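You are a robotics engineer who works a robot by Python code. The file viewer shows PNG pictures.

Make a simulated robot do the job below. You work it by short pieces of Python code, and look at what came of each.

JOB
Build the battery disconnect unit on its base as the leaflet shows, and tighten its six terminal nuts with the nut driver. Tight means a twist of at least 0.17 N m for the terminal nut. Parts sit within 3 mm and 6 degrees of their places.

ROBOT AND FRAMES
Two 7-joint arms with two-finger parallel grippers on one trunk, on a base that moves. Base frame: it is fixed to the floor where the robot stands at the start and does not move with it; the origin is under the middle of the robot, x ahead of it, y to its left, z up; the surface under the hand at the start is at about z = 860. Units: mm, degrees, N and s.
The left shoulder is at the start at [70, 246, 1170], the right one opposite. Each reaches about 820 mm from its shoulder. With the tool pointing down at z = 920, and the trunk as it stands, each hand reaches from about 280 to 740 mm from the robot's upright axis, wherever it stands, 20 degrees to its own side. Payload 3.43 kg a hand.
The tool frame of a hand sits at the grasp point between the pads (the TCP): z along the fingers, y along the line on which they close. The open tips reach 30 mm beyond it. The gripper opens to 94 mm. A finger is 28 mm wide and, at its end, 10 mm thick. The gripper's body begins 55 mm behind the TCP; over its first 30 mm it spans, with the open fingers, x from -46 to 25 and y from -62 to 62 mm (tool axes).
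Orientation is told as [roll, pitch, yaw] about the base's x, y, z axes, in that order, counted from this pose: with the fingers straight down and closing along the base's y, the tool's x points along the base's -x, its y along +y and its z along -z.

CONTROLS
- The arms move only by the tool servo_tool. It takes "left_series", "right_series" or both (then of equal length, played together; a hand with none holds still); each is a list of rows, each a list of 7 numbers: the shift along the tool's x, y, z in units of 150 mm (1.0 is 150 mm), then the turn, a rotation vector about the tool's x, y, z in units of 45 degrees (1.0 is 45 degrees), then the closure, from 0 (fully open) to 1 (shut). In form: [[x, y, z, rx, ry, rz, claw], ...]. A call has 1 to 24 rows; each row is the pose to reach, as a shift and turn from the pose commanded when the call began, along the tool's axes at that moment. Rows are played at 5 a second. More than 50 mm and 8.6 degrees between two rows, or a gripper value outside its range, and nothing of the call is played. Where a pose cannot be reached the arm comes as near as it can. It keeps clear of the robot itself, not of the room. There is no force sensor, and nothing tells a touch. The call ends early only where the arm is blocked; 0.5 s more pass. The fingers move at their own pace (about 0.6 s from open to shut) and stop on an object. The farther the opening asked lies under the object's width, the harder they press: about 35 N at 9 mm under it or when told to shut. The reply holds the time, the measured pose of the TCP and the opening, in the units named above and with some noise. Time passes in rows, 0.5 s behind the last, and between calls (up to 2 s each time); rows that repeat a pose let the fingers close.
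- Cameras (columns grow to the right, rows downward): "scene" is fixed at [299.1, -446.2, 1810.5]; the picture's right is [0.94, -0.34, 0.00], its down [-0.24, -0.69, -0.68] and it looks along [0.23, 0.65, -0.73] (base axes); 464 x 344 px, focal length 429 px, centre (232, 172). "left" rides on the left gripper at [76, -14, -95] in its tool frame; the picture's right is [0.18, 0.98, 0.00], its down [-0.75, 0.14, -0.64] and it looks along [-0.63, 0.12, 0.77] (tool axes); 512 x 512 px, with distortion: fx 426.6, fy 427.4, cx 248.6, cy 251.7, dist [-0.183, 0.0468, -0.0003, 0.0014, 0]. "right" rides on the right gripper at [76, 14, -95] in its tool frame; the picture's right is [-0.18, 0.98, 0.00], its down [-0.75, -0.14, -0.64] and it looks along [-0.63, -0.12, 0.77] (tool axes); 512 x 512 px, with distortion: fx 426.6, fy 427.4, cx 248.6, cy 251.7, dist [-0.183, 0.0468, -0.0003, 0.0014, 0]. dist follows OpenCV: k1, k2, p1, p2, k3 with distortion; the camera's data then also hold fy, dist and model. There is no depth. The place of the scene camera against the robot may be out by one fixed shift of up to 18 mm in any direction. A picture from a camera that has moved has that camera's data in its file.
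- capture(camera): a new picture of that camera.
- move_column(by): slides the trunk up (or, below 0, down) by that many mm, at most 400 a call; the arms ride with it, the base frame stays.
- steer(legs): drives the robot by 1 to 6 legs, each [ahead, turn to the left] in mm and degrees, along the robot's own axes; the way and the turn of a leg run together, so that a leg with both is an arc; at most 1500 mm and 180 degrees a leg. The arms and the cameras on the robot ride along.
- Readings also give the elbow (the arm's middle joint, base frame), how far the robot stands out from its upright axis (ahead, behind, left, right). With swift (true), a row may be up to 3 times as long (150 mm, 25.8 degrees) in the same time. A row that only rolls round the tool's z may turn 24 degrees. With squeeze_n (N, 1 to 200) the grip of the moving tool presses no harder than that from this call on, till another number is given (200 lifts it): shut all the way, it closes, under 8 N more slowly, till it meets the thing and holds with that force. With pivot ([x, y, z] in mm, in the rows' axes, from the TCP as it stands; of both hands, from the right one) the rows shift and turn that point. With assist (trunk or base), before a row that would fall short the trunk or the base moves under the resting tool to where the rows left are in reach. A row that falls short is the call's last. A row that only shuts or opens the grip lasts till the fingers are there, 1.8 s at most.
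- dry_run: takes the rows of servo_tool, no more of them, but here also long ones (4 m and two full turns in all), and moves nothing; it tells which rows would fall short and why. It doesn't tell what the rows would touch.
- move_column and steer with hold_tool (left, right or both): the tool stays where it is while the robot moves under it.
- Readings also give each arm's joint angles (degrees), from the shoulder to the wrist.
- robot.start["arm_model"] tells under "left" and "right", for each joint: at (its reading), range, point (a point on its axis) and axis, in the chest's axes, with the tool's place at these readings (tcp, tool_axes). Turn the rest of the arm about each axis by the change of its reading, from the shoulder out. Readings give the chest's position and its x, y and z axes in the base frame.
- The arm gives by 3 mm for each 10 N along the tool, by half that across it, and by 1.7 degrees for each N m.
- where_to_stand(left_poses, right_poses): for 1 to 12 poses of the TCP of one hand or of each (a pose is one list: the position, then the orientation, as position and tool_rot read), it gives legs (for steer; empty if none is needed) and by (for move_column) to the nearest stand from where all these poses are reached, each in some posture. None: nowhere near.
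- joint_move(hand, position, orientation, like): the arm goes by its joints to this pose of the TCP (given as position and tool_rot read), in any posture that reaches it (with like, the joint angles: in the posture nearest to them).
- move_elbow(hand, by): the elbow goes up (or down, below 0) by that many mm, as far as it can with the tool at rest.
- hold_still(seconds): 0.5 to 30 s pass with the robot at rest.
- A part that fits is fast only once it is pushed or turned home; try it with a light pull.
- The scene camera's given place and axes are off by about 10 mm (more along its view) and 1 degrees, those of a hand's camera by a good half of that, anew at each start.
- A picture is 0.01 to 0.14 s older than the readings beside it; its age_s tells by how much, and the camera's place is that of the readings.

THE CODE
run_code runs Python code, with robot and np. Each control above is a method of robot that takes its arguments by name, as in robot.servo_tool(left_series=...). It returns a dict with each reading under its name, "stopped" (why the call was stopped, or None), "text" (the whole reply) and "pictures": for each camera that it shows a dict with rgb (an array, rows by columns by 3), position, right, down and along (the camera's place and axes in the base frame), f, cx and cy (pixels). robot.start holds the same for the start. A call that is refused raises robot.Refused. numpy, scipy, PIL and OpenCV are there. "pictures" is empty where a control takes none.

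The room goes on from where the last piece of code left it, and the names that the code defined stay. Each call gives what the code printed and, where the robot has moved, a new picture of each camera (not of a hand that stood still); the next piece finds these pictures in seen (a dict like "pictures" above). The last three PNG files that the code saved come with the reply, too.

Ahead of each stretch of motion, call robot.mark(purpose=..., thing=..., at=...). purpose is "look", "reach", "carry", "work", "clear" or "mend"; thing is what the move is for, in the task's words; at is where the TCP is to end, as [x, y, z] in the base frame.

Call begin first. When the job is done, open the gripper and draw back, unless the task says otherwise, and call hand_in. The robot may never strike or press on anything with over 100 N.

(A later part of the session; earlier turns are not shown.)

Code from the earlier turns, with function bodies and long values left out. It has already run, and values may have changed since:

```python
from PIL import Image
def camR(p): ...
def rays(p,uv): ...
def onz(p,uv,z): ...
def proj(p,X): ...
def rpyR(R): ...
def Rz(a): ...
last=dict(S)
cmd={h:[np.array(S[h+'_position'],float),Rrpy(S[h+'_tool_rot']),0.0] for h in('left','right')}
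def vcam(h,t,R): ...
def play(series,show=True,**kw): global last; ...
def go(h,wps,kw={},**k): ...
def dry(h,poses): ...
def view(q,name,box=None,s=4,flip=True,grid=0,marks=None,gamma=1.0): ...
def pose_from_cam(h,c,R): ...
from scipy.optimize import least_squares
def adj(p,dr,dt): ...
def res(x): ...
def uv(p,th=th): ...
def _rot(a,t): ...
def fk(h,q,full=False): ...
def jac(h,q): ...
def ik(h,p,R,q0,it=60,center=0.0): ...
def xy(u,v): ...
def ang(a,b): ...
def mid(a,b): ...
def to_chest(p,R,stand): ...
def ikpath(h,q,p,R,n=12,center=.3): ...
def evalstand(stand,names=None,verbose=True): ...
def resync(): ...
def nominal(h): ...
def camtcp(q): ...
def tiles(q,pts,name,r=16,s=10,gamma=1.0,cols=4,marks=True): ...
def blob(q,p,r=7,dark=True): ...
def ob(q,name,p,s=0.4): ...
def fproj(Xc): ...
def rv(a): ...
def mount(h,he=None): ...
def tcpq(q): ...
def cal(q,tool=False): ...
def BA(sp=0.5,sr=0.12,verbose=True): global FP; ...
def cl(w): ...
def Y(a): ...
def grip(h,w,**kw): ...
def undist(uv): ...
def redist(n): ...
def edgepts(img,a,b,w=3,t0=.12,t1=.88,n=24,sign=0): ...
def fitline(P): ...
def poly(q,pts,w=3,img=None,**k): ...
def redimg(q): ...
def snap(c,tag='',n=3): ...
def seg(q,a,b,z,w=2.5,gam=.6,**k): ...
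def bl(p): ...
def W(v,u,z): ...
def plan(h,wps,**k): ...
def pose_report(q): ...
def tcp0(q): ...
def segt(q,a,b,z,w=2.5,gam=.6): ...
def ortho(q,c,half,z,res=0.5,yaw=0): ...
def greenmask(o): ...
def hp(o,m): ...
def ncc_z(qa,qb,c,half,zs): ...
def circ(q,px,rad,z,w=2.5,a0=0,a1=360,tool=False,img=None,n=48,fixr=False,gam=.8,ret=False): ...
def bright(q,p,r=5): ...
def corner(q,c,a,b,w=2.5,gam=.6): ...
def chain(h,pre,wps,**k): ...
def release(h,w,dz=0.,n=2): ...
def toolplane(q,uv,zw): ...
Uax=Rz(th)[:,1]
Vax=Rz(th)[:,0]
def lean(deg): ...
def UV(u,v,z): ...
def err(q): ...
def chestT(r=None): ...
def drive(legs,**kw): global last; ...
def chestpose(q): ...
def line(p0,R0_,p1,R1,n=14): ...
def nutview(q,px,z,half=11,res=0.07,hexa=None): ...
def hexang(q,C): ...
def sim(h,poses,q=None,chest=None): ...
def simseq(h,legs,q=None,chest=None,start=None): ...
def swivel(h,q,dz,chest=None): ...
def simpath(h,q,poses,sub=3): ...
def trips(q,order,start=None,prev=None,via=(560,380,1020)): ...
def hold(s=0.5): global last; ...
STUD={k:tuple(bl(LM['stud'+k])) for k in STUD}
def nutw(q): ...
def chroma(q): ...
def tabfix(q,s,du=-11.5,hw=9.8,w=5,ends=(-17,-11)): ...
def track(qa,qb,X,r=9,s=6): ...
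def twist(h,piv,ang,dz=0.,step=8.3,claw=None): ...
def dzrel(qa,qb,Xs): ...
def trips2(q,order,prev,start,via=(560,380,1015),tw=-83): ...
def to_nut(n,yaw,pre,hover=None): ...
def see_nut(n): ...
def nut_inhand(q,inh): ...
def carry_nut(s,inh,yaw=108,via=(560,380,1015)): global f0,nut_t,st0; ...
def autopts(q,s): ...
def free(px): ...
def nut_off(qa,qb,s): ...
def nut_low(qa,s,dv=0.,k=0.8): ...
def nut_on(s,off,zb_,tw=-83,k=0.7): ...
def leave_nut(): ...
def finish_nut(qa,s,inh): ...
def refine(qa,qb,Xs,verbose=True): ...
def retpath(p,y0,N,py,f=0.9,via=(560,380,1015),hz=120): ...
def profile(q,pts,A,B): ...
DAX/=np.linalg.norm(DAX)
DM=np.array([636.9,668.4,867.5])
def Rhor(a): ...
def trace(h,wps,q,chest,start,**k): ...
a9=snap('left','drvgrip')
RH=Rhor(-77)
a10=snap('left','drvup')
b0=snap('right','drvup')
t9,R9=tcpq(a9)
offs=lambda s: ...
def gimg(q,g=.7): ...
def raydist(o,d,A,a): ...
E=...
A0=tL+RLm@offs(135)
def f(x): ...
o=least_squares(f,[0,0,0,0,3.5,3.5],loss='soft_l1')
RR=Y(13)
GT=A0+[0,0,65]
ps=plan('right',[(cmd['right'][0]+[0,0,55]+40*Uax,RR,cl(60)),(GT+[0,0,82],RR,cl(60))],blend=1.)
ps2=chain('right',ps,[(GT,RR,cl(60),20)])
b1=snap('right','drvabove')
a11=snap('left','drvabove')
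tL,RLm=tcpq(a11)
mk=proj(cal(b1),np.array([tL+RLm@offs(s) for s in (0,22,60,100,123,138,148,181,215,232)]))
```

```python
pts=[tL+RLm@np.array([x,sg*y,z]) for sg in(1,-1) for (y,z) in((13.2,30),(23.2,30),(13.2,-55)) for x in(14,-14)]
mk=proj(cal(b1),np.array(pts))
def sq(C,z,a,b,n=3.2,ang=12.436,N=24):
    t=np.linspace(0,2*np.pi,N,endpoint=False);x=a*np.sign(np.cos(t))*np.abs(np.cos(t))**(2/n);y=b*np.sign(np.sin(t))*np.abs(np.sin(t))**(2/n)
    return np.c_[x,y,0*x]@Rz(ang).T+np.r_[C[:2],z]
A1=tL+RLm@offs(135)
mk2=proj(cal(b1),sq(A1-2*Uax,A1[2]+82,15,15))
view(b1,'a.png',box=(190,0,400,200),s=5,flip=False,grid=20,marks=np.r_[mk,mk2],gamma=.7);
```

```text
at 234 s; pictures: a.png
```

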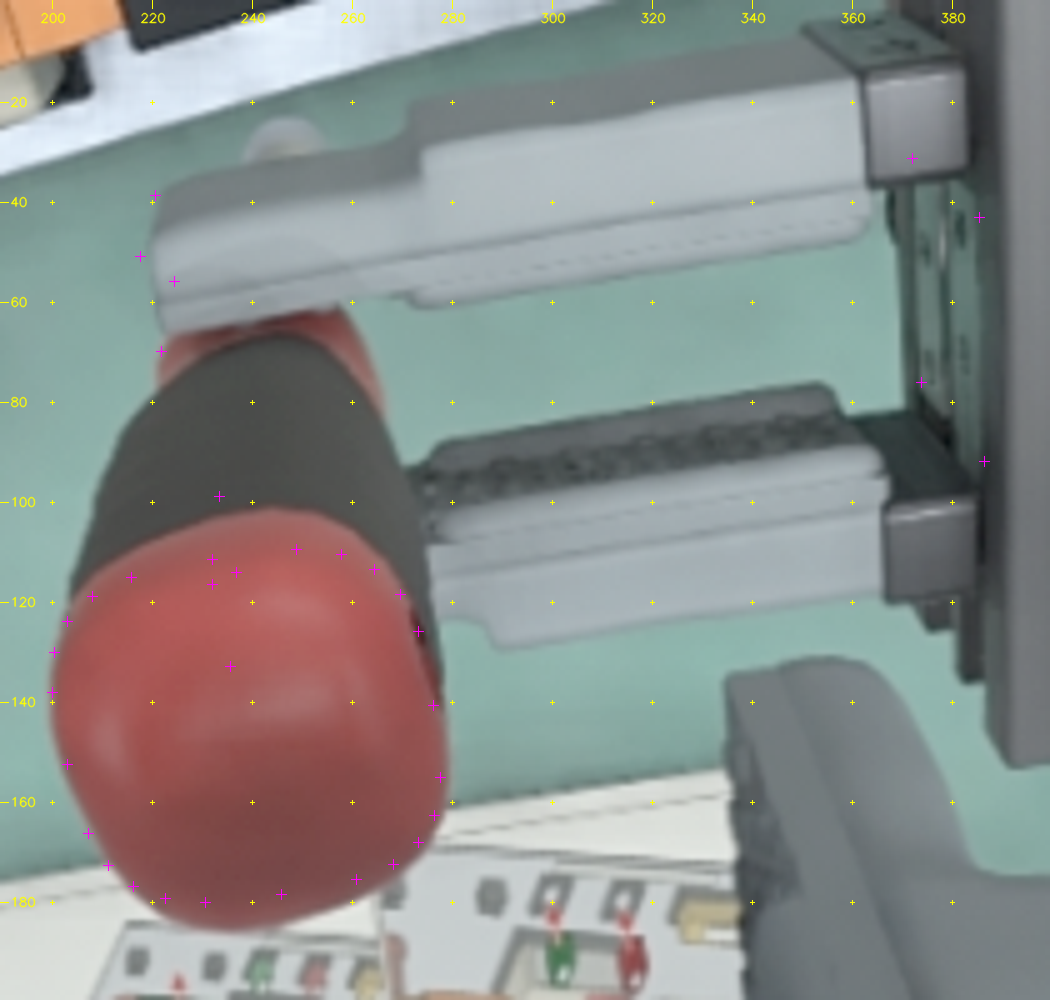

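```python
GT=A1-1.7*Uax+[0,0,65];e_=err(b1)
tg=GT-0.8*np.r_[e_[:2],0]
ps=plan('right',[(tg+[0,0,55],RR,cl(54),25),(tg,RR,cl(50),25)])
play({'right':ps})
b2=snap('right','drvround');a12=snap('left','drvround');print(err(b2),tcpq(b2)[0],GT,rpyR(tcpq(b2)[1]),tcpq(a12)[0])
tL,RLm=tcpq(a12);A1=tL+RLm@offs(135)
mk=proj(cal(b2),np.r_[np.array([tL+RLm@offs(s) for s in (0,22,60,100,123,138,148,181,215,232)]),sq(A1-2*Uax,A1[2]+82,15,15)])
view(b2,'a.png',s=2,flip=False,grid=50,marks=mk,gamma=.7);view(a12,'b.png',s=2,flip=False,grid=50);
```

```text
t=235.3 right pos [ 506.7  763.3 1161. ] rot [0.2, 0.2, 13.2] w 50.0 err [-1.7   3.4  -2.45] [0.15 0.24 0.2 ] J [135.7, 12.0, 63.4, 84.1, -12.7, -100.6, 110.6]
[-1.56  3.28 -1.46] [ 506.84  763.18 1161.99] [ 507.57  760.52 1163.45] [ 0.3   0.22 13.04] [ 502.62  781.98 1098.68]
at 235 s; pictures: scene, right, a.png, b.png
```

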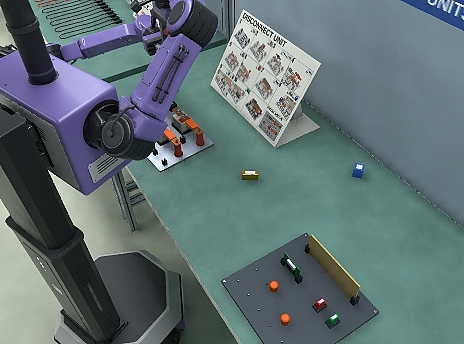

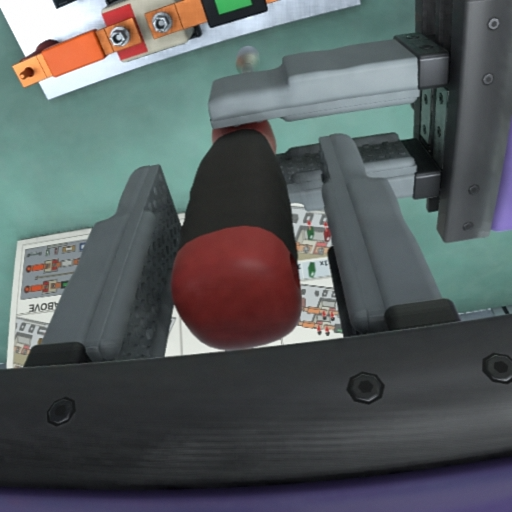

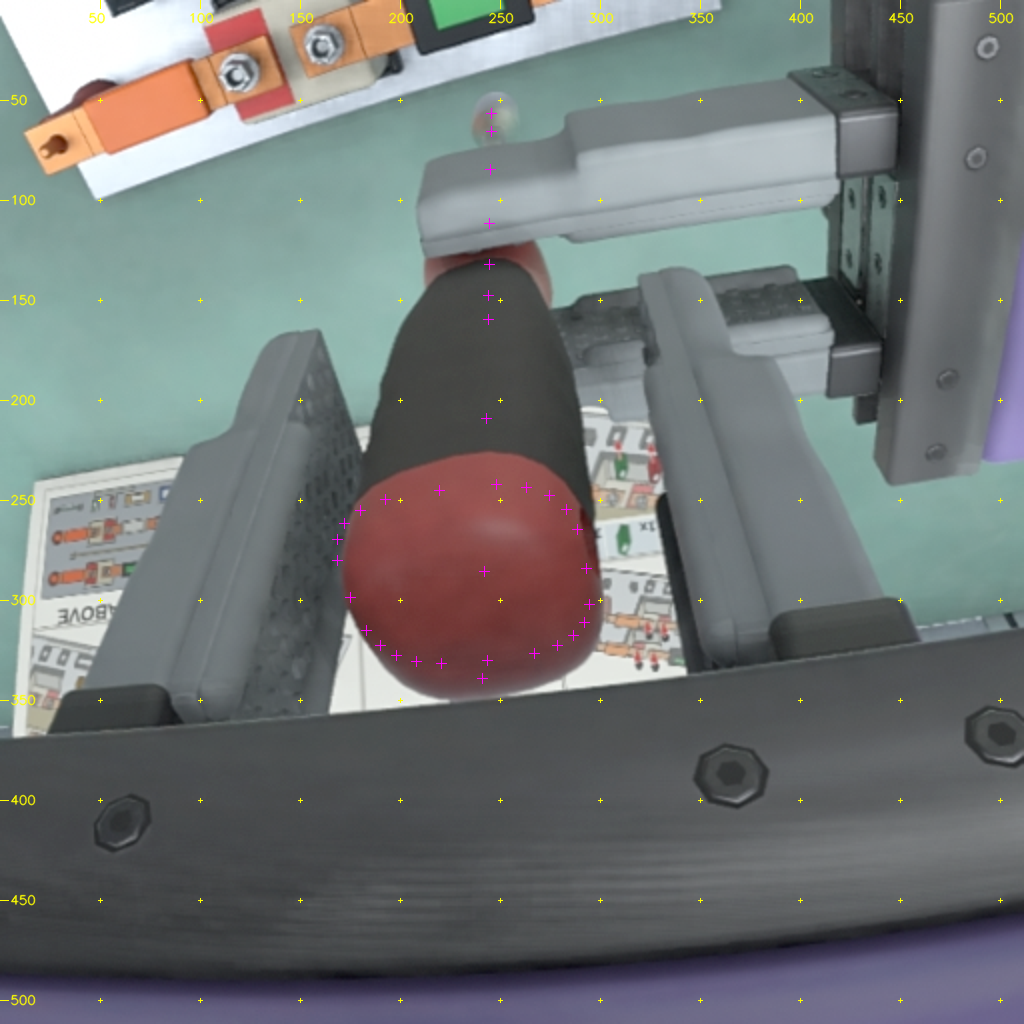

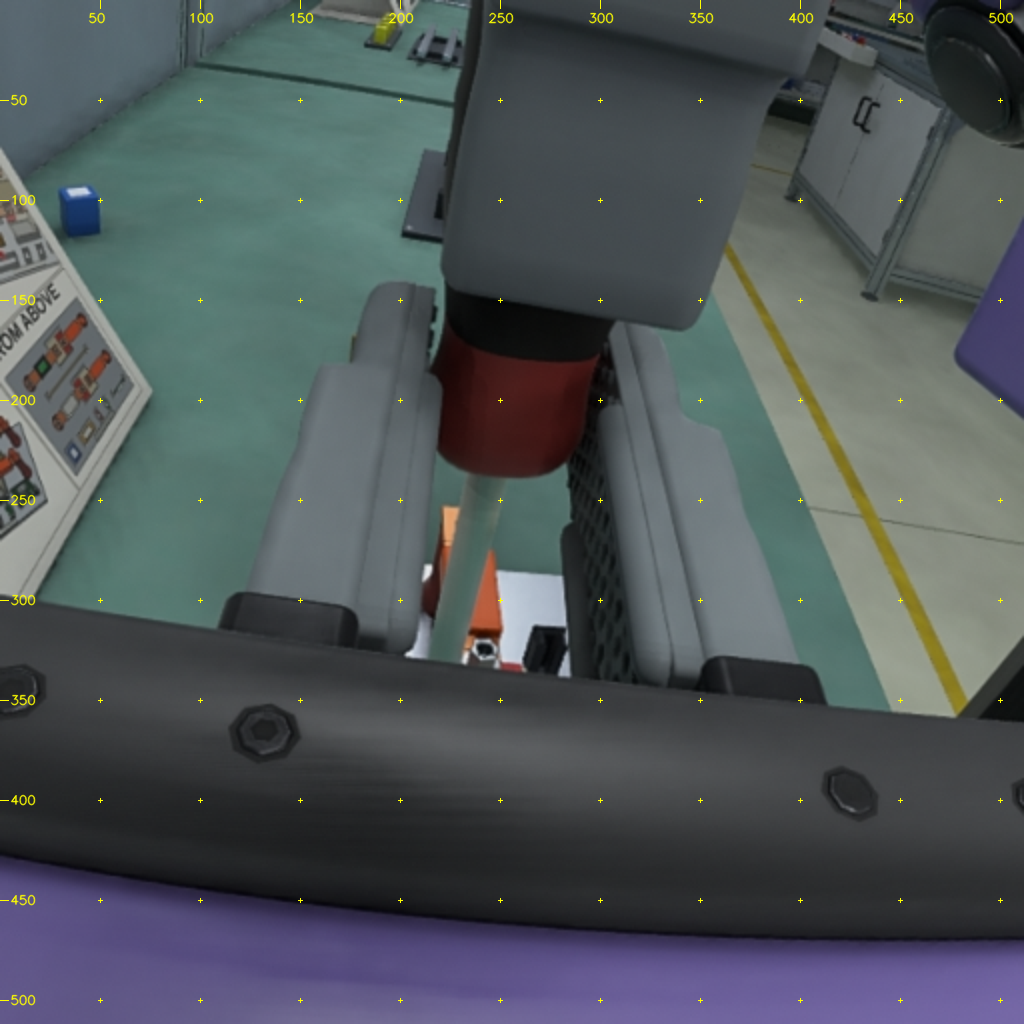

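```python
tR,RRm=tcpq(b2)
X=np.array([tR+RRm@np.array([x,35,30]) for x in(14,-14)]);print(proj(cal(a12),X))
tg=cmd['right'][0]-2.3*Uax+0.6*Vax
play({'right':[(tg,RR,cl(42)),(tg,RR,cl(38)),(tg,RR,1.0),(tg,RR,1.0)]})
b3=snap('right','drvboth');a13=snap('left','drvboth');print(err(b3),tcpq(b3)[0],rpyR(tcpq(b3)[1]),tcpq(a13)[0],last['left_gripper_width'])
view(b3,'a.png',s=2,flip=False,grid=50,gamma=.7);view(a13,'b.png',s=2,flip=False,grid=50);
```

```text
[[346.29 175.38]
 [219.06 152.59]]
t=236.6 right pos [ 505.   759.9 1161.1] rot [0.3, 0.4, 13.6] w 30.5 err [-4.48  2.12 -2.35] [0.2  0.46 0.6 ] J [135.7, 12.4, 63.4, 84.5, -12.7, -100.6, 110.0]
[-3.09  2.84 -1.7 ] [ 506.38  760.62 1161.76] [ 0.31  0.39 13.58] [ 502.41  781.9  1098.88] 26.3
at 237 s; pictures: scene, right, left, a.png, b.png
```

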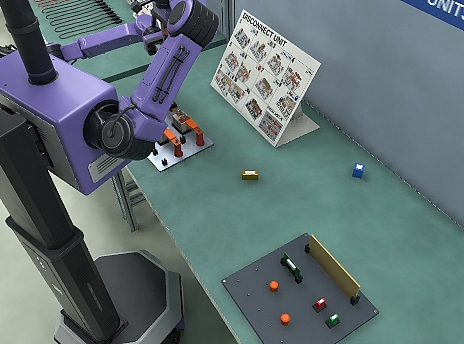

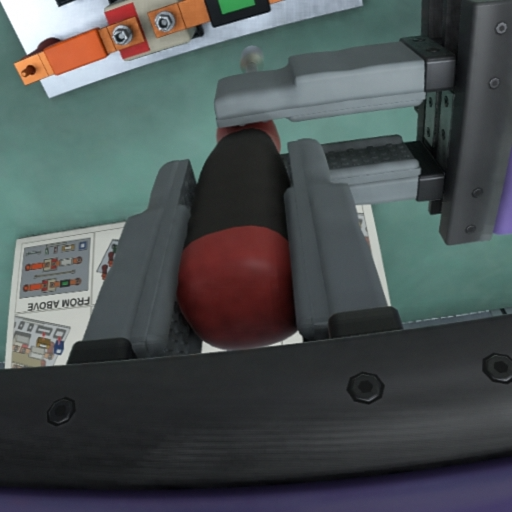

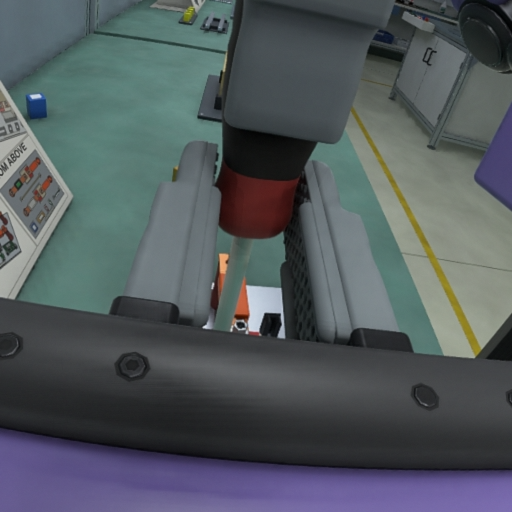

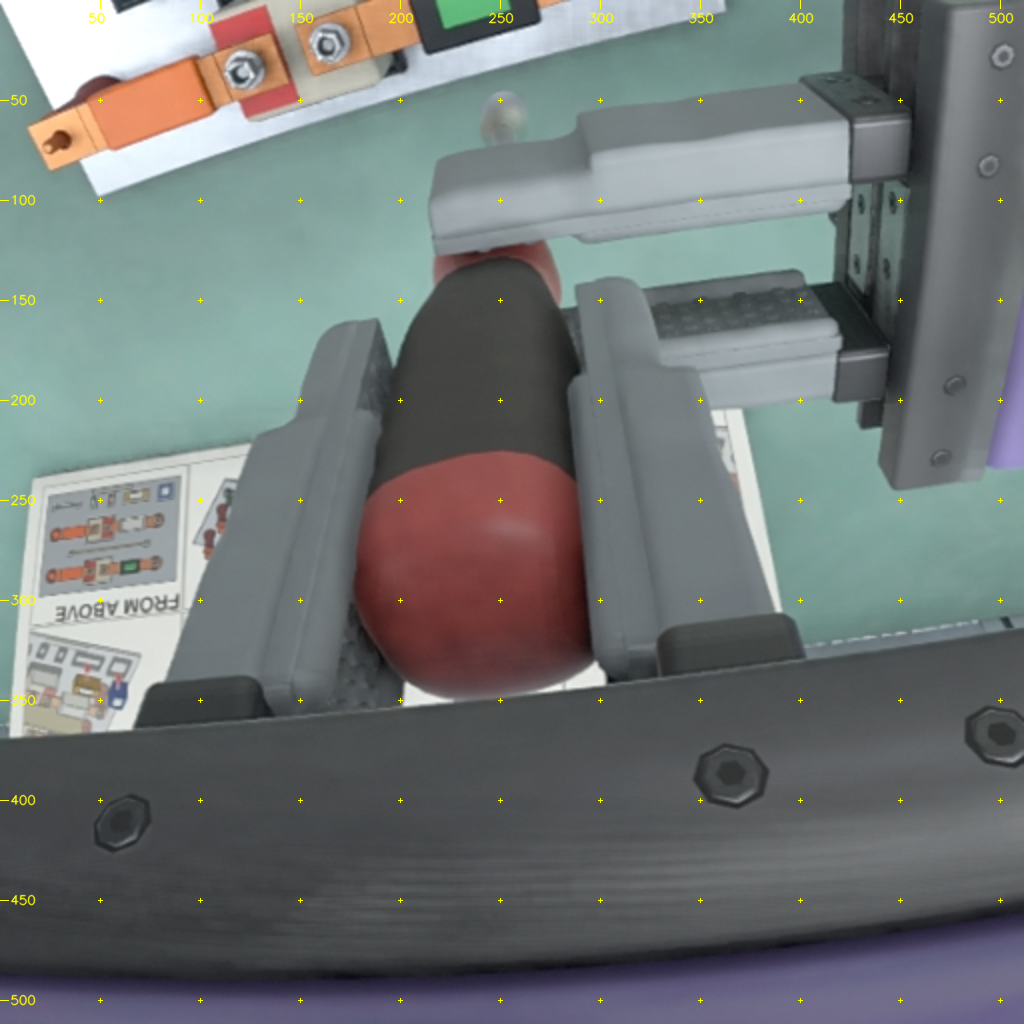

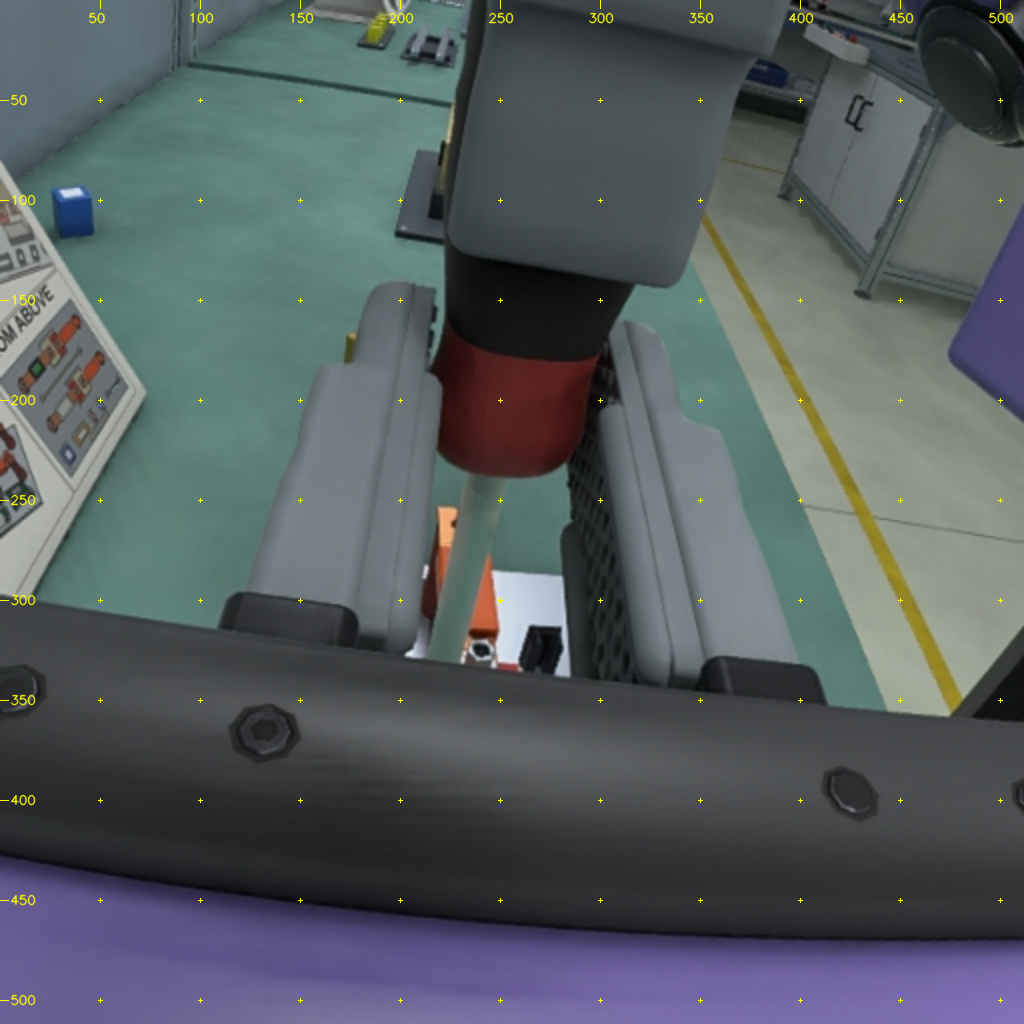

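```python
HAND={'left':[cmd['left'][0].copy(),cmd['left'][1].copy()],'right':[cmd['right'][0].copy(),cmd['right'][1].copy()]}
cC,hC=chestT()
def links(h,q):
    return np.array([Rz(hC)@x+cC for x in fk(h,q,True)[2]])
for (v_,u_,z_,hd) in [(650,745,945,-72),(650,745,965,-72),(670,745,945,-77),(630,740,945,-67),(610,735,945,-60)]:
    WL=W(v_,u_,z_);p0=cmd['left'][0]
    ps=chain('left',release('left',50,0,2),[(p0+70*Uax,RH,cl(56),30),(WL+[0,0,70],Rhor(hd),cl(56)),(WL,Rhor(hd),cl(56))],blend=1.)
    q_,t_=sim('left',ps);print((v_,u_,z_,hd),len(ps),t_,dry('left',ps))
    print([(tuple(uv(x).round()),x[2].round()) for x in links('left',q_)[[1,3,4,5,6]]])
view(b1,'a.png',s=2,flip=False);view(robot.capture(camera='scene')['pictures']['scene'],'b.png',box=(60,0,300,180),s=4,flip=False);
```

```text
(650, 745, 945, -72) 11 J [  38.   54.  126.   83.  123.  101. -134.] elbow [  17. 1000. 1030.] min z 1030 margin 18 (J3) perr 0 every row is in reach
[((np.float64(721.0), np.float64(193.0)), np.float64(1170.0)), ((np.float64(973.0), np.float64(232.0)), np.float64(1030.0)), ((np.float64(998.0), np.float64(334.0)), np.float64(994.0)), ((np.float64(994.0), np.float64(556.0)), np.float64(945.0)), ((np.float64(939.0), np.float64(562.0)), np.float64(945.0))]
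(650, 745, 965, -72) 11 J [  38.   56.  127.   86.  125.  100. -131.] elbow [  13. 1003. 1036.] min z 1036 margin 17 (J3) perr 0 every row is in reach
[((np.float64(721.0), np.float64(193.0)), np.float64(1170.0)), ((np.float64(977.0), np.float64(229.0)), np.float64(1036.0)), ((np.float64(1000.0), np.float64(332.0)), np.float64(1005.0)), ((np.float64(994.0), np.float64(556.0)), np.float64(965.0)), ((np.float64(939.0), np.float64(562.0)), np.float64(965.0))]
(670, 745, 945, -77) 11 J [  44.   48.  122.   74.  118.  110. -138.] elbow [  55.  999. 1028.] min z 1028 margin 20 (J3) perr 0 every row is in reach
[((np.float64(721.0), np.float64(193.0)), np.float64(1170.0)), ((np.float64(964.0), np.float64(269.0)), np.float64(1028.0)), ((np.float64(992.0), np.float64(370.0)), np.float64(993.0)), ((np.float64(996.0), np.float64(593.0)), np.float64(945.0)), ((np.float64(941.0), np.float64(593.0)), np.float64(945.0))]
(630, 740, 945, -67) 11 J [  30.   60.  130.   92.  130.   91. -131.] elbow [ -18.  999. 1037.] min z 1037 margin 14 (J3) perr 0 every row is in reach
[((np.float64(721.0), np.float64(193.0)), np.float64(1170.0)), ((np.float64(980.0), np.float64(198.0)), np.float64(1037.0)), ((np.float64(999.0), np.float64(300.0)), np.float64(999.0)), ((np.float64(984.0), np.float64(520.0)), np.float64(945.0)), ((np.float64(930.0), np.float64(531.0)), np.float64(945.0))]
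(610, 735, 945, -60) 11 J [  21.   67.  134.  102.  138.   78. -130.] elbow [ -55.  996. 1052.] min z 1041 margin 9 (J3) perr 0 every row is in reach
[((np.float64(721.0), np.float64(193.0)), np.float64(1170.0)), ((np.float64(985.0), np.float64(161.0)), np.float64(1052.0)), ((np.float64(999.0), np.float64(262.0)), np.float64(1009.0)), ((np.float64(972.0), np.float64(479.0)), np.float64(945.0)), ((np.float64(919.0), np.float64(495.0)), np.float64(945.0))]
at 237 s; pictures: scene, a.png, b.png
```

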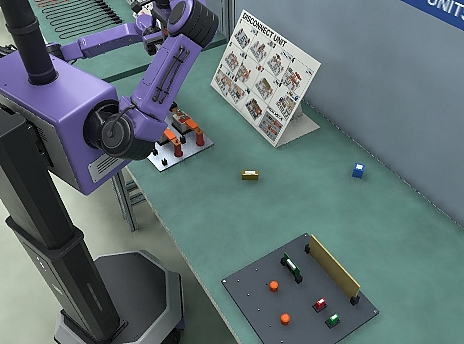

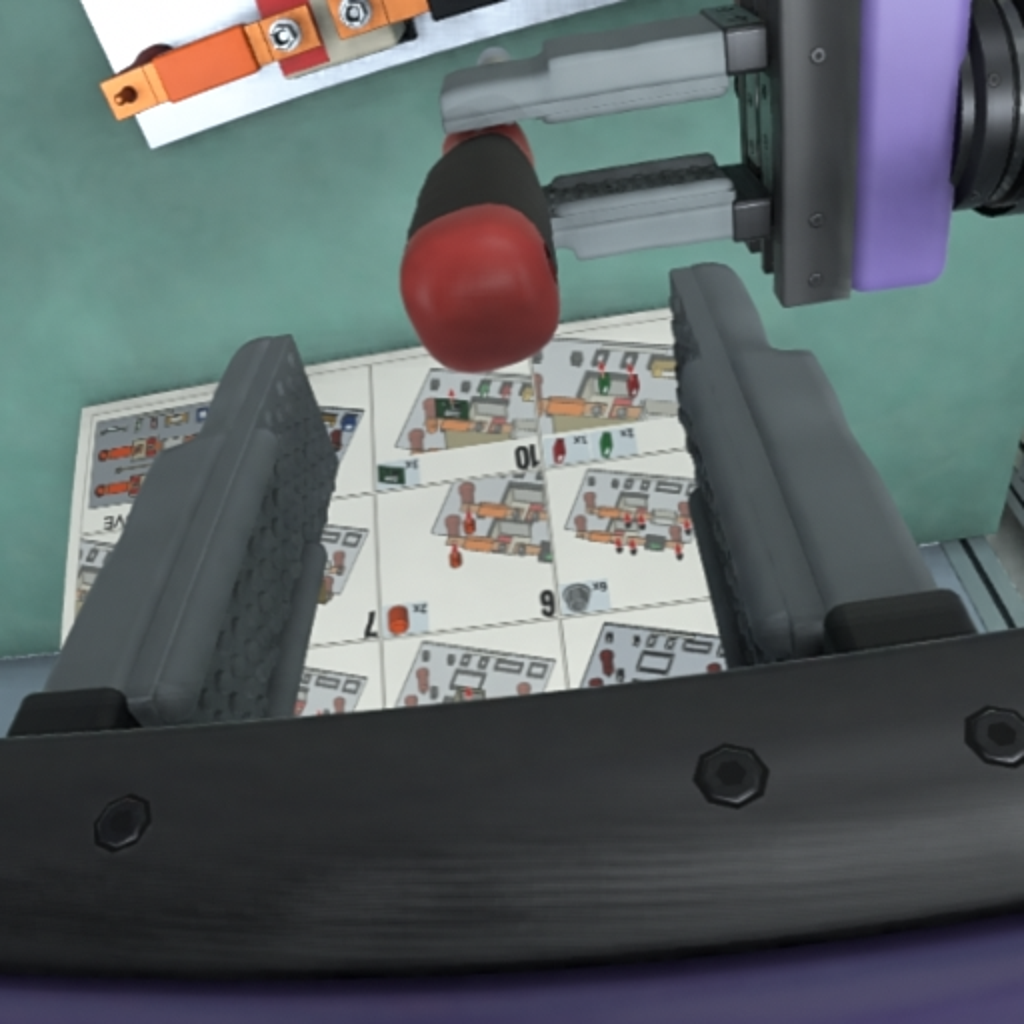

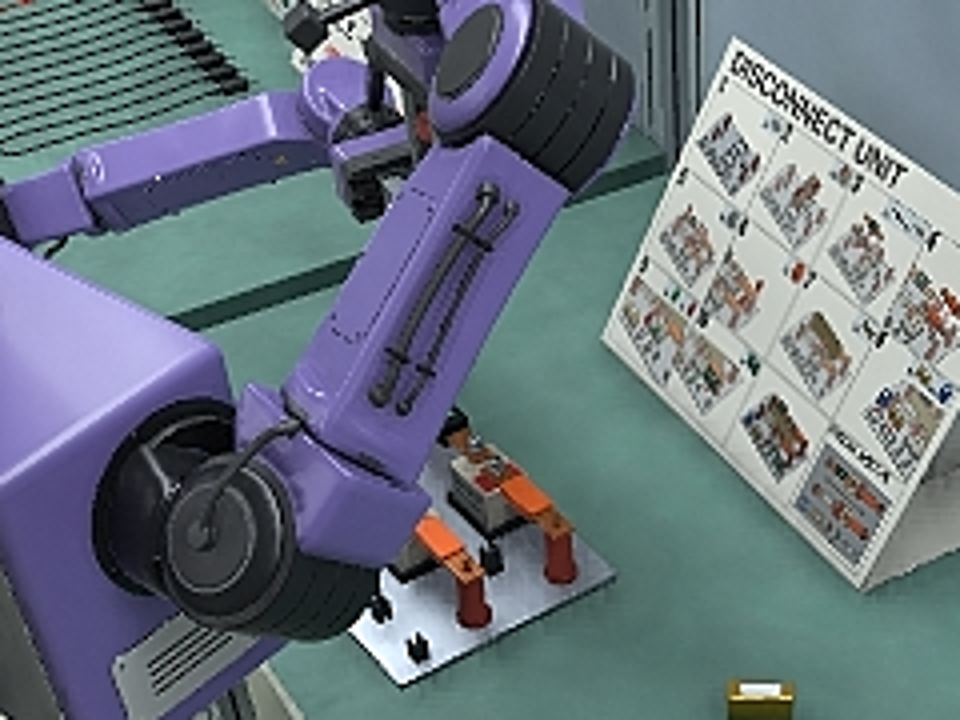

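```python
sc=robot.capture(camera='scene')['pictures']['scene']
print([uv(onz(sc,p_,860)).round() for p_ in [(62,39),(121,21),(100,30),(120,78),(135,15)]])
WL=W(650,745,955);RW=Rhor(-72);p0=cmd['left'][0]
robot.mark(purpose='clear',thing='nut driver',at=[float(x) for x in WL])
ps=chain('left',release('left',52,0,2),[(p0+70*Uax,RH,cl(60),30),(WL+[0,0,70],RW,cl(66)),(WL,RW,cl(66))],blend=1.)
print(dry('left',ps))
play({'left':ps})
a14=snap('left','wait');b4=snap('right','drvheld');print(err(b4),tcpq(b4)[0],rpyR(tcpq(b4)[1]),tcpq(a14)[0],last['right_gripper_width'])
view(b4,'a.png',s=2,flip=False,grid=50,gamma=.7);view(a14,'b.png',s=2,flip=False,grid=50);
```

```text
[array([1309.,  467.]), array([1324.,  742.]), array([1297.,  633.]), array([904., 569.]), array([1344.,  819.])]
every row is in reach
t=239.8 left pos [385.7 908.  952.9] rot [155.8, 89.4, -96.2] w 65.8 err [-2.27 -1.4  -2.1 ] [-0.6   0.06 -0.  ] J [40.9, 56.1, 121.6, 84.3, 127.3, 99.5, -133.9]
[-1.84  3.13 -2.66] [ 507.64  760.91 1160.8 ] [ 0.32  0.31 12.99] [386.19 908.98 953.37] 30.2
at 240 s; pictures: scene, left, a.png, b.png
```

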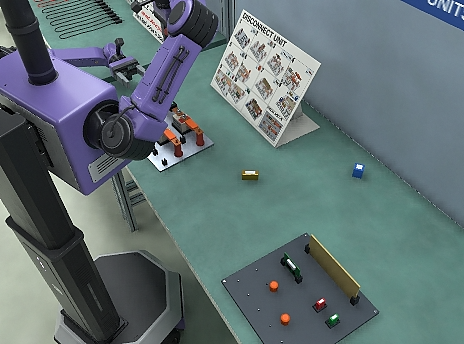

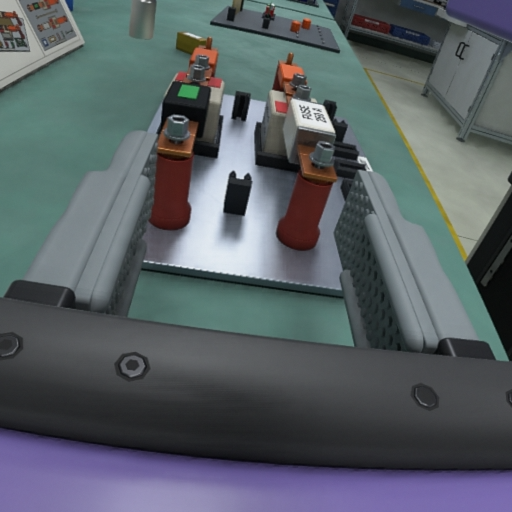

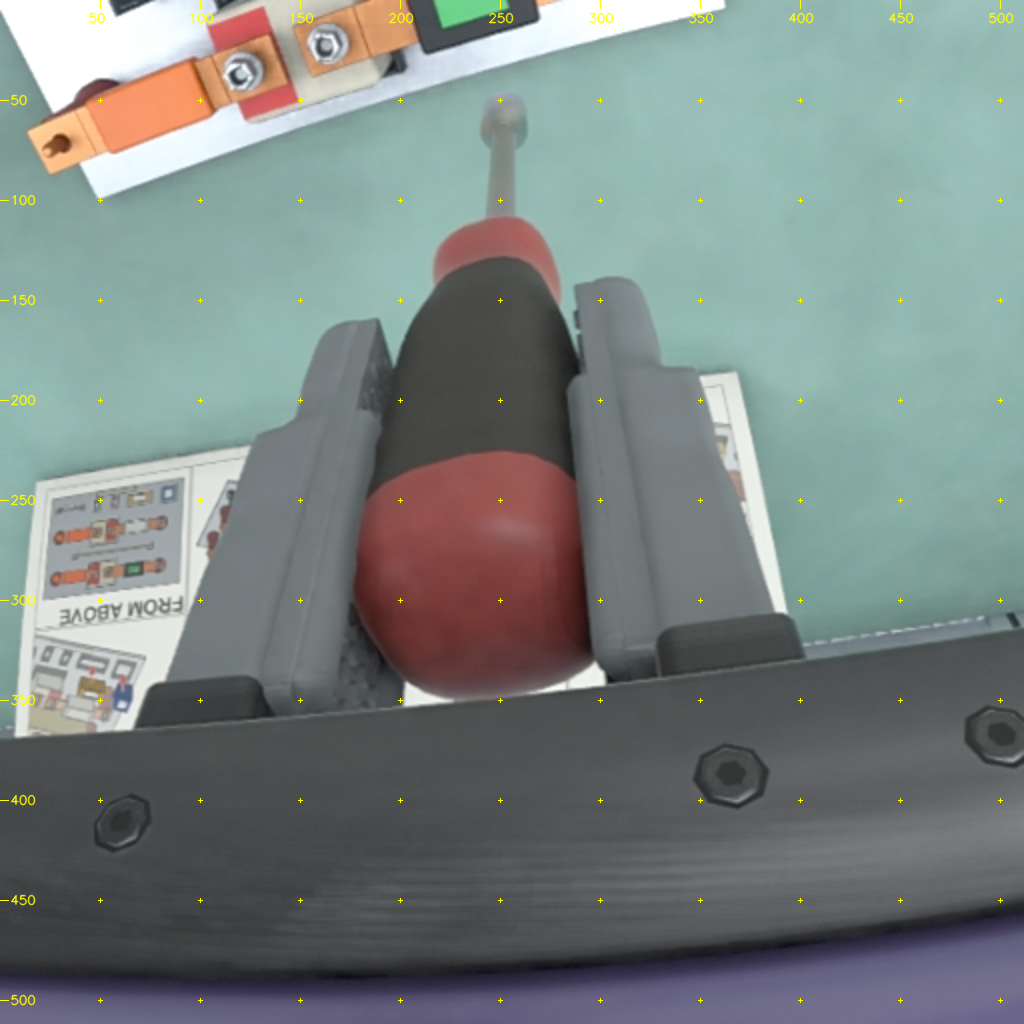

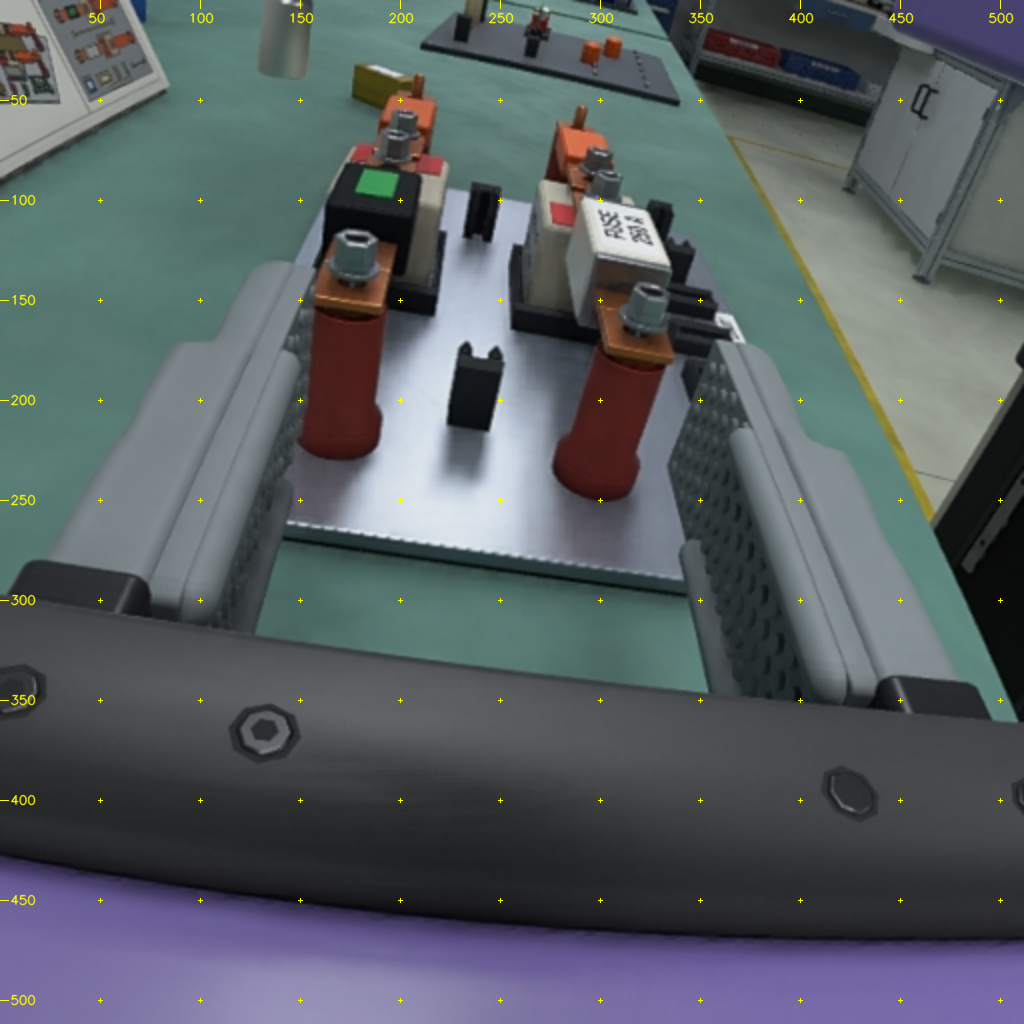

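```python
print(STUD)
def ring(C,r,n=12): 
    t=np.linspace(0,2*np.pi,n,endpoint=False);return np.array(C)+r*np.c_[np.cos(t),np.sin(t),0*t]
tR,RRm=tcpq(b4)
a14=snap('left','wait',n=8);b4=snap('right','drvheld',n=6)
SM=np.array([0,0,198.]);Xs=tR+RRm@SM;print(Xs,bl(Xs))
ims=[]
cl_=cal(a14)
for k in ['BL','FL','BM','FM']:
    C=W(*STUD[k][:2],932);pc=proj(cl_,C)
    ims.append(view(a14,None,(pc[0]-20,pc[1]-14,pc[0]+20,pc[1]+26),s=12,flip=False,grid=10,marks=proj(cl_,np.r_[[C],ring(W(*STUD[k][:2],923.2),7.5,8)]),gamma=.8))
pc=proj(cl_,Xs);ims.append(view(a14,None,(pc[0]-20,4,pc[0]+20,44),s=12,flip=False,grid=10,marks=proj(cl_,ring(Xs,7.5,8)),gamma=.8))
pc=proj(cal(b4),Xs);ims.append(view(b4,None,(pc[0]-20,pc[1]-14,pc[0]+20,pc[1]+26),s=12,flip=False,grid=10,marks=proj(cal(b4),np.r_[ring(Xs,7.5,8),[Xs+[0,0,22]]]),gamma=1.3))
Image.fromarray(np.vstack([np.hstack(ims[:3]),np.hstack(ims[3:])])).save('a.png')
```

```text
{'BL': (np.float64(684.874294238891), np.float64(620.2577076888922)), 'BM': (np.float64(684.469494397211), np.float64(512.1048023093352)), 'BR': (np.float64(684.5270160898416), np.float64(478.58995644802656)), 'FL': (np.float64(600.592811941187), np.float64(620.2965841432764)), 'FM': (np.float64(600.5723064194885), np.float64(512.6493436166115)), 'FR': (np.float64(600.6272286527009), np.float64(478.5781755448354))}
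[506.35 761.76 962.81] [716.96 568.  ]
at 240 s; pictures: a.png
```

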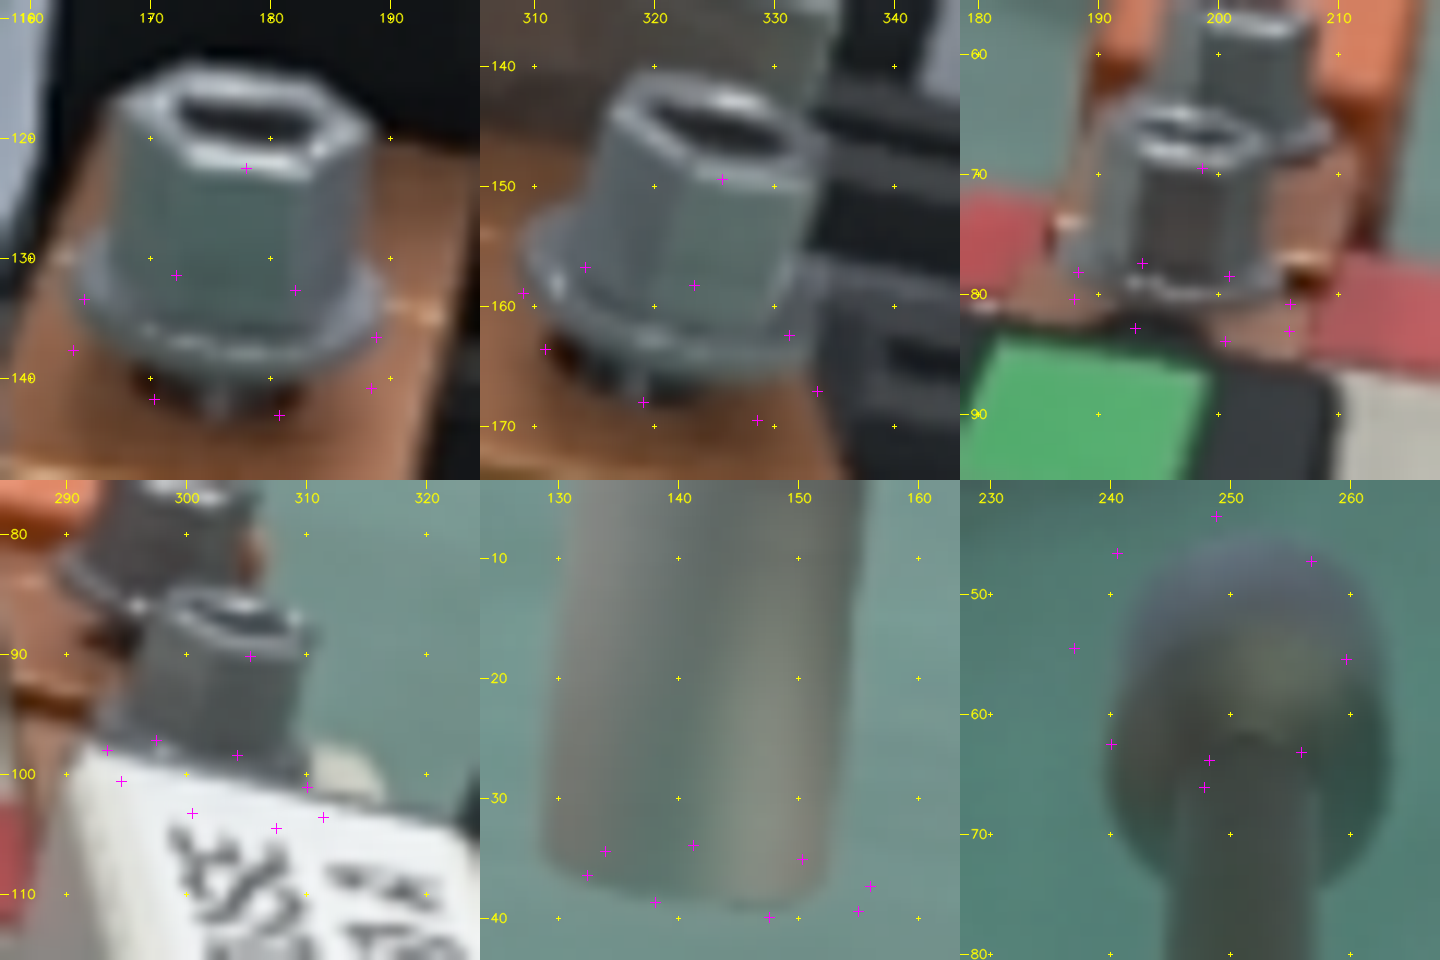

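```python
view(a14,'a.png',box=(120,20,360,200),s=6,flip=False,grid=10,gamma=.8,marks=proj(cal(a14),np.array([W(*STUD[k],932) for k in STUD]+[W(600.7,392.3,930.5),W(685,392.5,930.5)])));
print(tcpq(a14)[0],np.round(tcpq(a14)[1],4),np.round(a14['R'],4),a14['position'],cal(a14)['position'],np.round(a14['along'],4),np.round(cal(a14)['along'],4))
```

```text
[386.19 908.98 953.37] [[ 0.   -0.95  0.31]
 [ 0.01 -0.31 -0.95]
 [ 1.    0.01  0.01]] [[ 0.   -0.95  0.31]
 [ 0.01 -0.31 -0.95]
 [ 1.    0.    0.01]] [ 370.8 1004.4 1028.8] [ 370.25 1006.78 1026.6 ] [ 0.12 -0.77 -0.62] [ 0.13 -0.78 -0.62]
at 240 s; pictures: a.png
```

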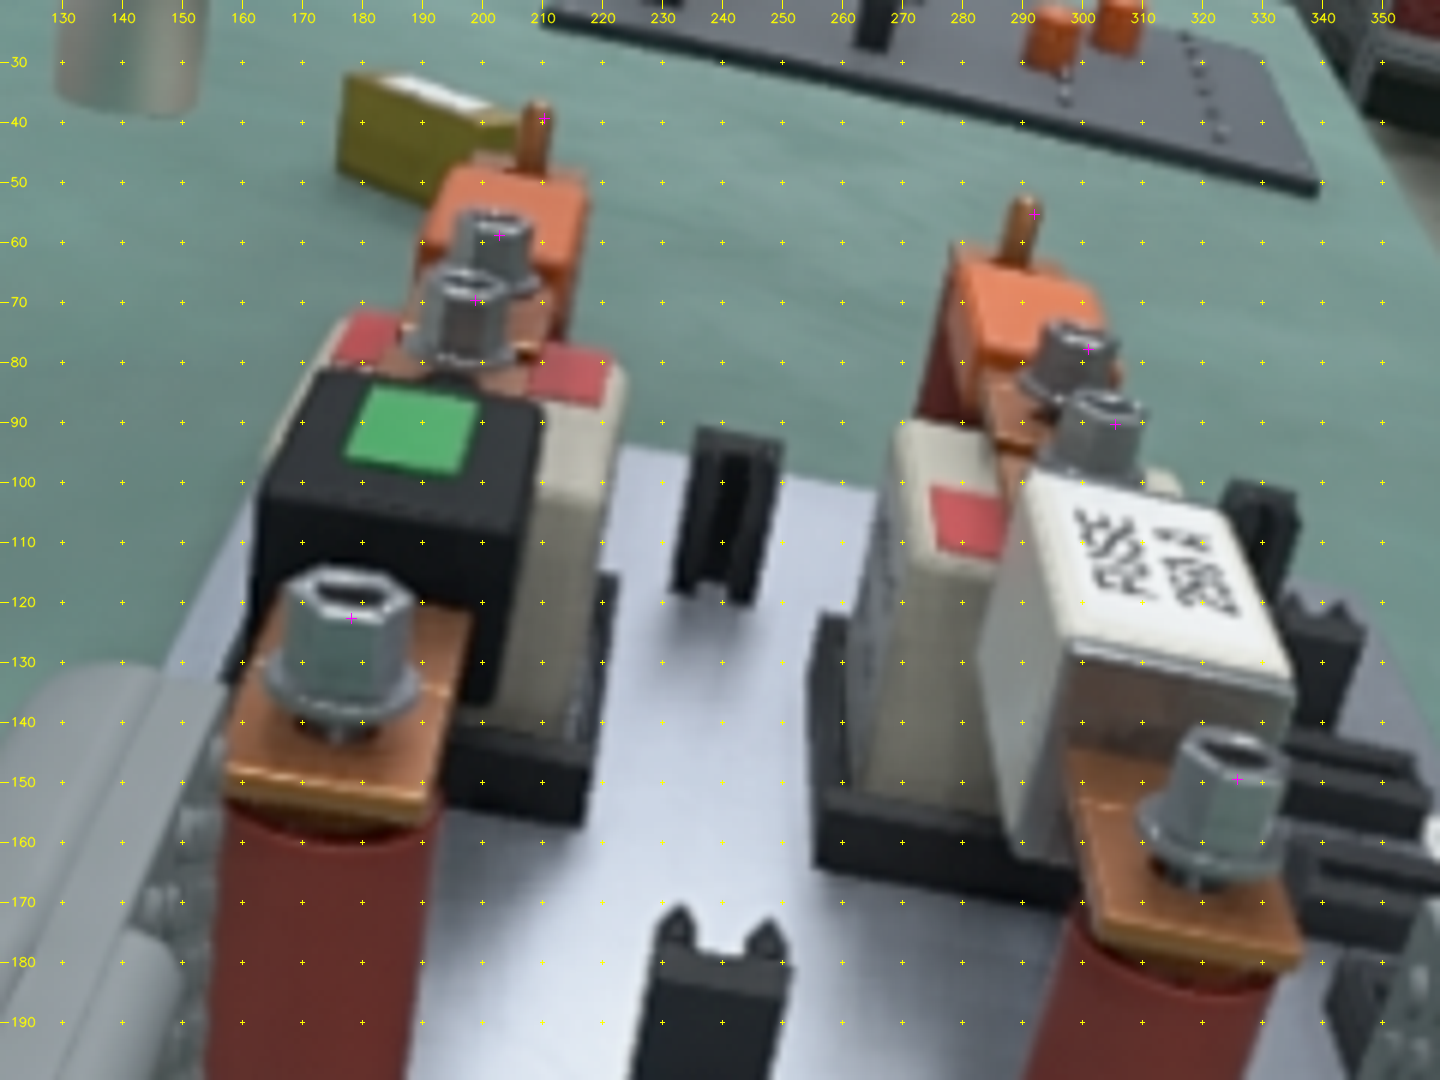

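```python
SIDEP=[(W(*STUD['BL'],932),(177.3,118.4)),(W(*STUD['FL'],932),(324.7,145.4)),(W(*STUD['BM'],932),(197.3,66.6)),(W(*STUD['FM'],932),(304.5,86.6)),(W(*STUD['BR'],932),(202,56.6)),(W(*STUD['FR'],932),(299.3,75.2)),(W(685,392.5,930.5),(208.8,37.0)),(W(600.7,392.3,930.5),(291,53))]
def adjcam(c0,d):
    o=dict(c0);o['position']=np.array(c0['position'])+d[:3];o['right'],o['down'],o['along']=(rv(d[3:])@camR(c0)).T;return o
c0_=cal(a14)
o=least_squares(lambda d:np.r_[np.concatenate([proj(adjcam(c0_,d),X)-p_ for X,p_ in SIDEP])/.3,d[:3]/1.5,d[3:]/.25],np.zeros(6));print(o.x,(o.fun[:-6]*.3).reshape(-1,2))
SIDE=adjcam(c0_,o.x)
# socket: silhouettes + mouth rim in both cameras
imL=gimg(a14,1);imR=gimg(b4,1)
eL1=edgepts(imL,(131.5,4),(128.5,33),w=2.5,t0=0,t1=1);eL2=edgepts(imL,(155.5,4),(152.5,35),w=2.5,t0=0,t1=1);eL3=edgepts(imL,(133,37.5),(148,39.3),w=2.5,t0=0,t1=1,n=10)
print(eL1[::4].T,eL2[::4].T,eL3.T)
for z_ in (961,963,965):
    pc,C,r_,rms=circ(b4,(251.5,56),7.5,z_,a0=120+13,a1=240+13,gam=1);print(z_,pc,bl(C),r_,rms,RRm.T@(C-tR))
    pc,C,r_,rms=circ(b4,(251.5,64),7.5,z_+22,a0=60+13,a1=130+13,gam=1,fixr=True);print('   top',pc,bl(C),r_,rms,RRm.T@(C-tR))
```

```text
[-0.7   1.29 -1.71  0.02 -0.06 -0.17] [[-0.13  0.17]
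 [ 0.04 -0.16]
 [ 0.33  0.1 ]
 [-0.27  0.57]
 [-0.34 -0.44]
 [ 0.44 -0.24]
 [ 0.23  0.1 ]
 [-0.29 -0.09]]
[[131.37 130.5  130.24 129.76 129.19 128.86]
 [  3.99   8.91  13.93  18.97  24.03  29.15]] [[155.9  155.46 154.58 154.4  154.02 153.13]
 [  4.04   9.34  14.64  20.05  25.48  30.9 ]] [[133.02 134.66 136.28 137.95 139.61 141.29 142.96 144.58 146.3  147.99]
 [ 37.37  37.67  38.23  38.34  38.54  38.68  38.88  39.5   39.27  39.37]]
961 [251.61  54.72] [717.82 569.98] 6.595867459957167 0.06845896408869034 [ -0.69   2.04 199.81]
   top [251.17  58.72] [714.82 570.42] 7.500020797054721 0.13696070974399266 [  2.46   2.34 177.83]
963 [251.61  54.72] [717.34 570.11] 6.549634046920154 0.06714757431093865 [ -0.19   2.13 197.82]
   top [251.08  58.71] [714.3 570.5] 7.500020675834776 0.13807139366198573 [  3.     2.38 175.83]
965 [251.61  54.72] [716.86 570.23] 6.505024247452284 0.06718715956747001 [  0.31   2.22 195.82]
   top [251.    58.76] [713.81 570.58] 7.50002049276767 0.13415549775394187 [  3.5    2.42 173.84]
at 240 s; pictures: none, as the robot has not moved
```

```python
cR=cal(b4)
eR1=edgepts(imR,(240.6,55),(239.6,64),w=2,t0=0,t1=1,n=8);eR2=edgepts(imR,(262.8,56),(263.3,64),w=2,t0=0,t1=1,n=8)
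eS1=edgepts(imR,(244.7,78),(243,105),w=2,t0=0,t1=1);eS2=edgepts(imR,(257,78),(257.3,105),w=2,t0=0,t1=1)
eR3=np.r_[edgepts(imR,(244,47.7),(250,45.3),w=2,t0=0,t1=1,n=5),edgepts(imR,(252,45),(258,46.7),w=2,t0=0,t1=1,n=5)]
def f(x):
    m=np.r_[x[:3]];a=np.array([x[3]/100,x[4]/100,-1.]);a/=np.linalg.norm(a);M=tR+RRm@m;a=RRm@a;o=[]
    for c_,P,r_ in((SIDE,eL1,x[5]),(SIDE,eL2,x[5]),(cR,eR1,x[5]),(cR,eR2,x[5]),(cR,eS1,x[6]),(cR,eS2,x[6])):
        o.append((np.abs(raydist(c_['position'],rays(c_,P),M,a))-r_)*6/np.sqrt(len(P)))
    P=onz(cR,eR3,M[2]);o.append((np.linalg.norm((P-M)[:,:2],axis=1)-x[5]))
    P=onz(SIDE,eL3,M[2]);o.append((np.linalg.norm((P-M)[:,:2],axis=1)-x[5])*.25)
    top=m+200*np.array([x[3]/100,x[4]/100,-1.])
    return np.r_[np.concatenate(o),top[0]/1.,top[1]/.3]
o=least_squares(f,[0,2,198,0,-1,7.3,3.5]);print(o.x,np.round(o.fun,1))
SM=o.x[:3].copy();SA=np.array([o.x[3]/100,o.x[4]/100,-1.]);SA/=np.linalg.norm(SA);print(bl(tR+RRm@SM),(tR+RRm@SM)[2])
```

```text
[ -1.01   2.28 199.18   0.67  -1.14   7.23   3.43] [-0.3 -0.2 -0.4  0.1  0.1  0.1  0.1 -0.  -0.   0.1  0.   0.1  0.1  0.1  0.2  0.2  0.2  0.2  0.2  0.2  0.2  0.2  0.2  0.2  0.2  0.2  0.2  0.2  0.3  0.3  0.3
  0.1  0.   0.1  0.2  0.3  0.3  0.4  0.4  0.4  0.4  0.4  0.4  0.3  0.1  0.1  0.1  0.1 -0.6 -0.7 -0.7 -0.3 -0.   0.2  0.2  0.2 -0.  -0.2 -0.3 -0.2 -0.1  0.
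 -0.   0.   0.1  0.1  0.1  0.  -0.  -0.1 -0.1 -0.  -0.1 -0.   0.   0.   0.  -0.  -0.  -0.  -0.   0.   0.   0.   0.   0.   0.  -0.  -0.1 -0.1 -0.1 -0.1 -0.1
 -0.1 -0.  -0.   0.  -0.  -0.   0.   0.   0.   0.   0.   0.1  0.1  0.1  0.1  0.1  0.1  0.1  0.1 -0.4 -0.7 -0.1 -0.2 -0.1 -0.2 -0.8 -0.7 -0.7 -0.5  0.  -0.
  0.1 -0.  -0.  -0.   0.   0.4  0.2  0.3  0.3  0. ]
[718.16 570.2 ] 961.6295223501781
at 240 s; pictures: none, as the robot has not moved
```

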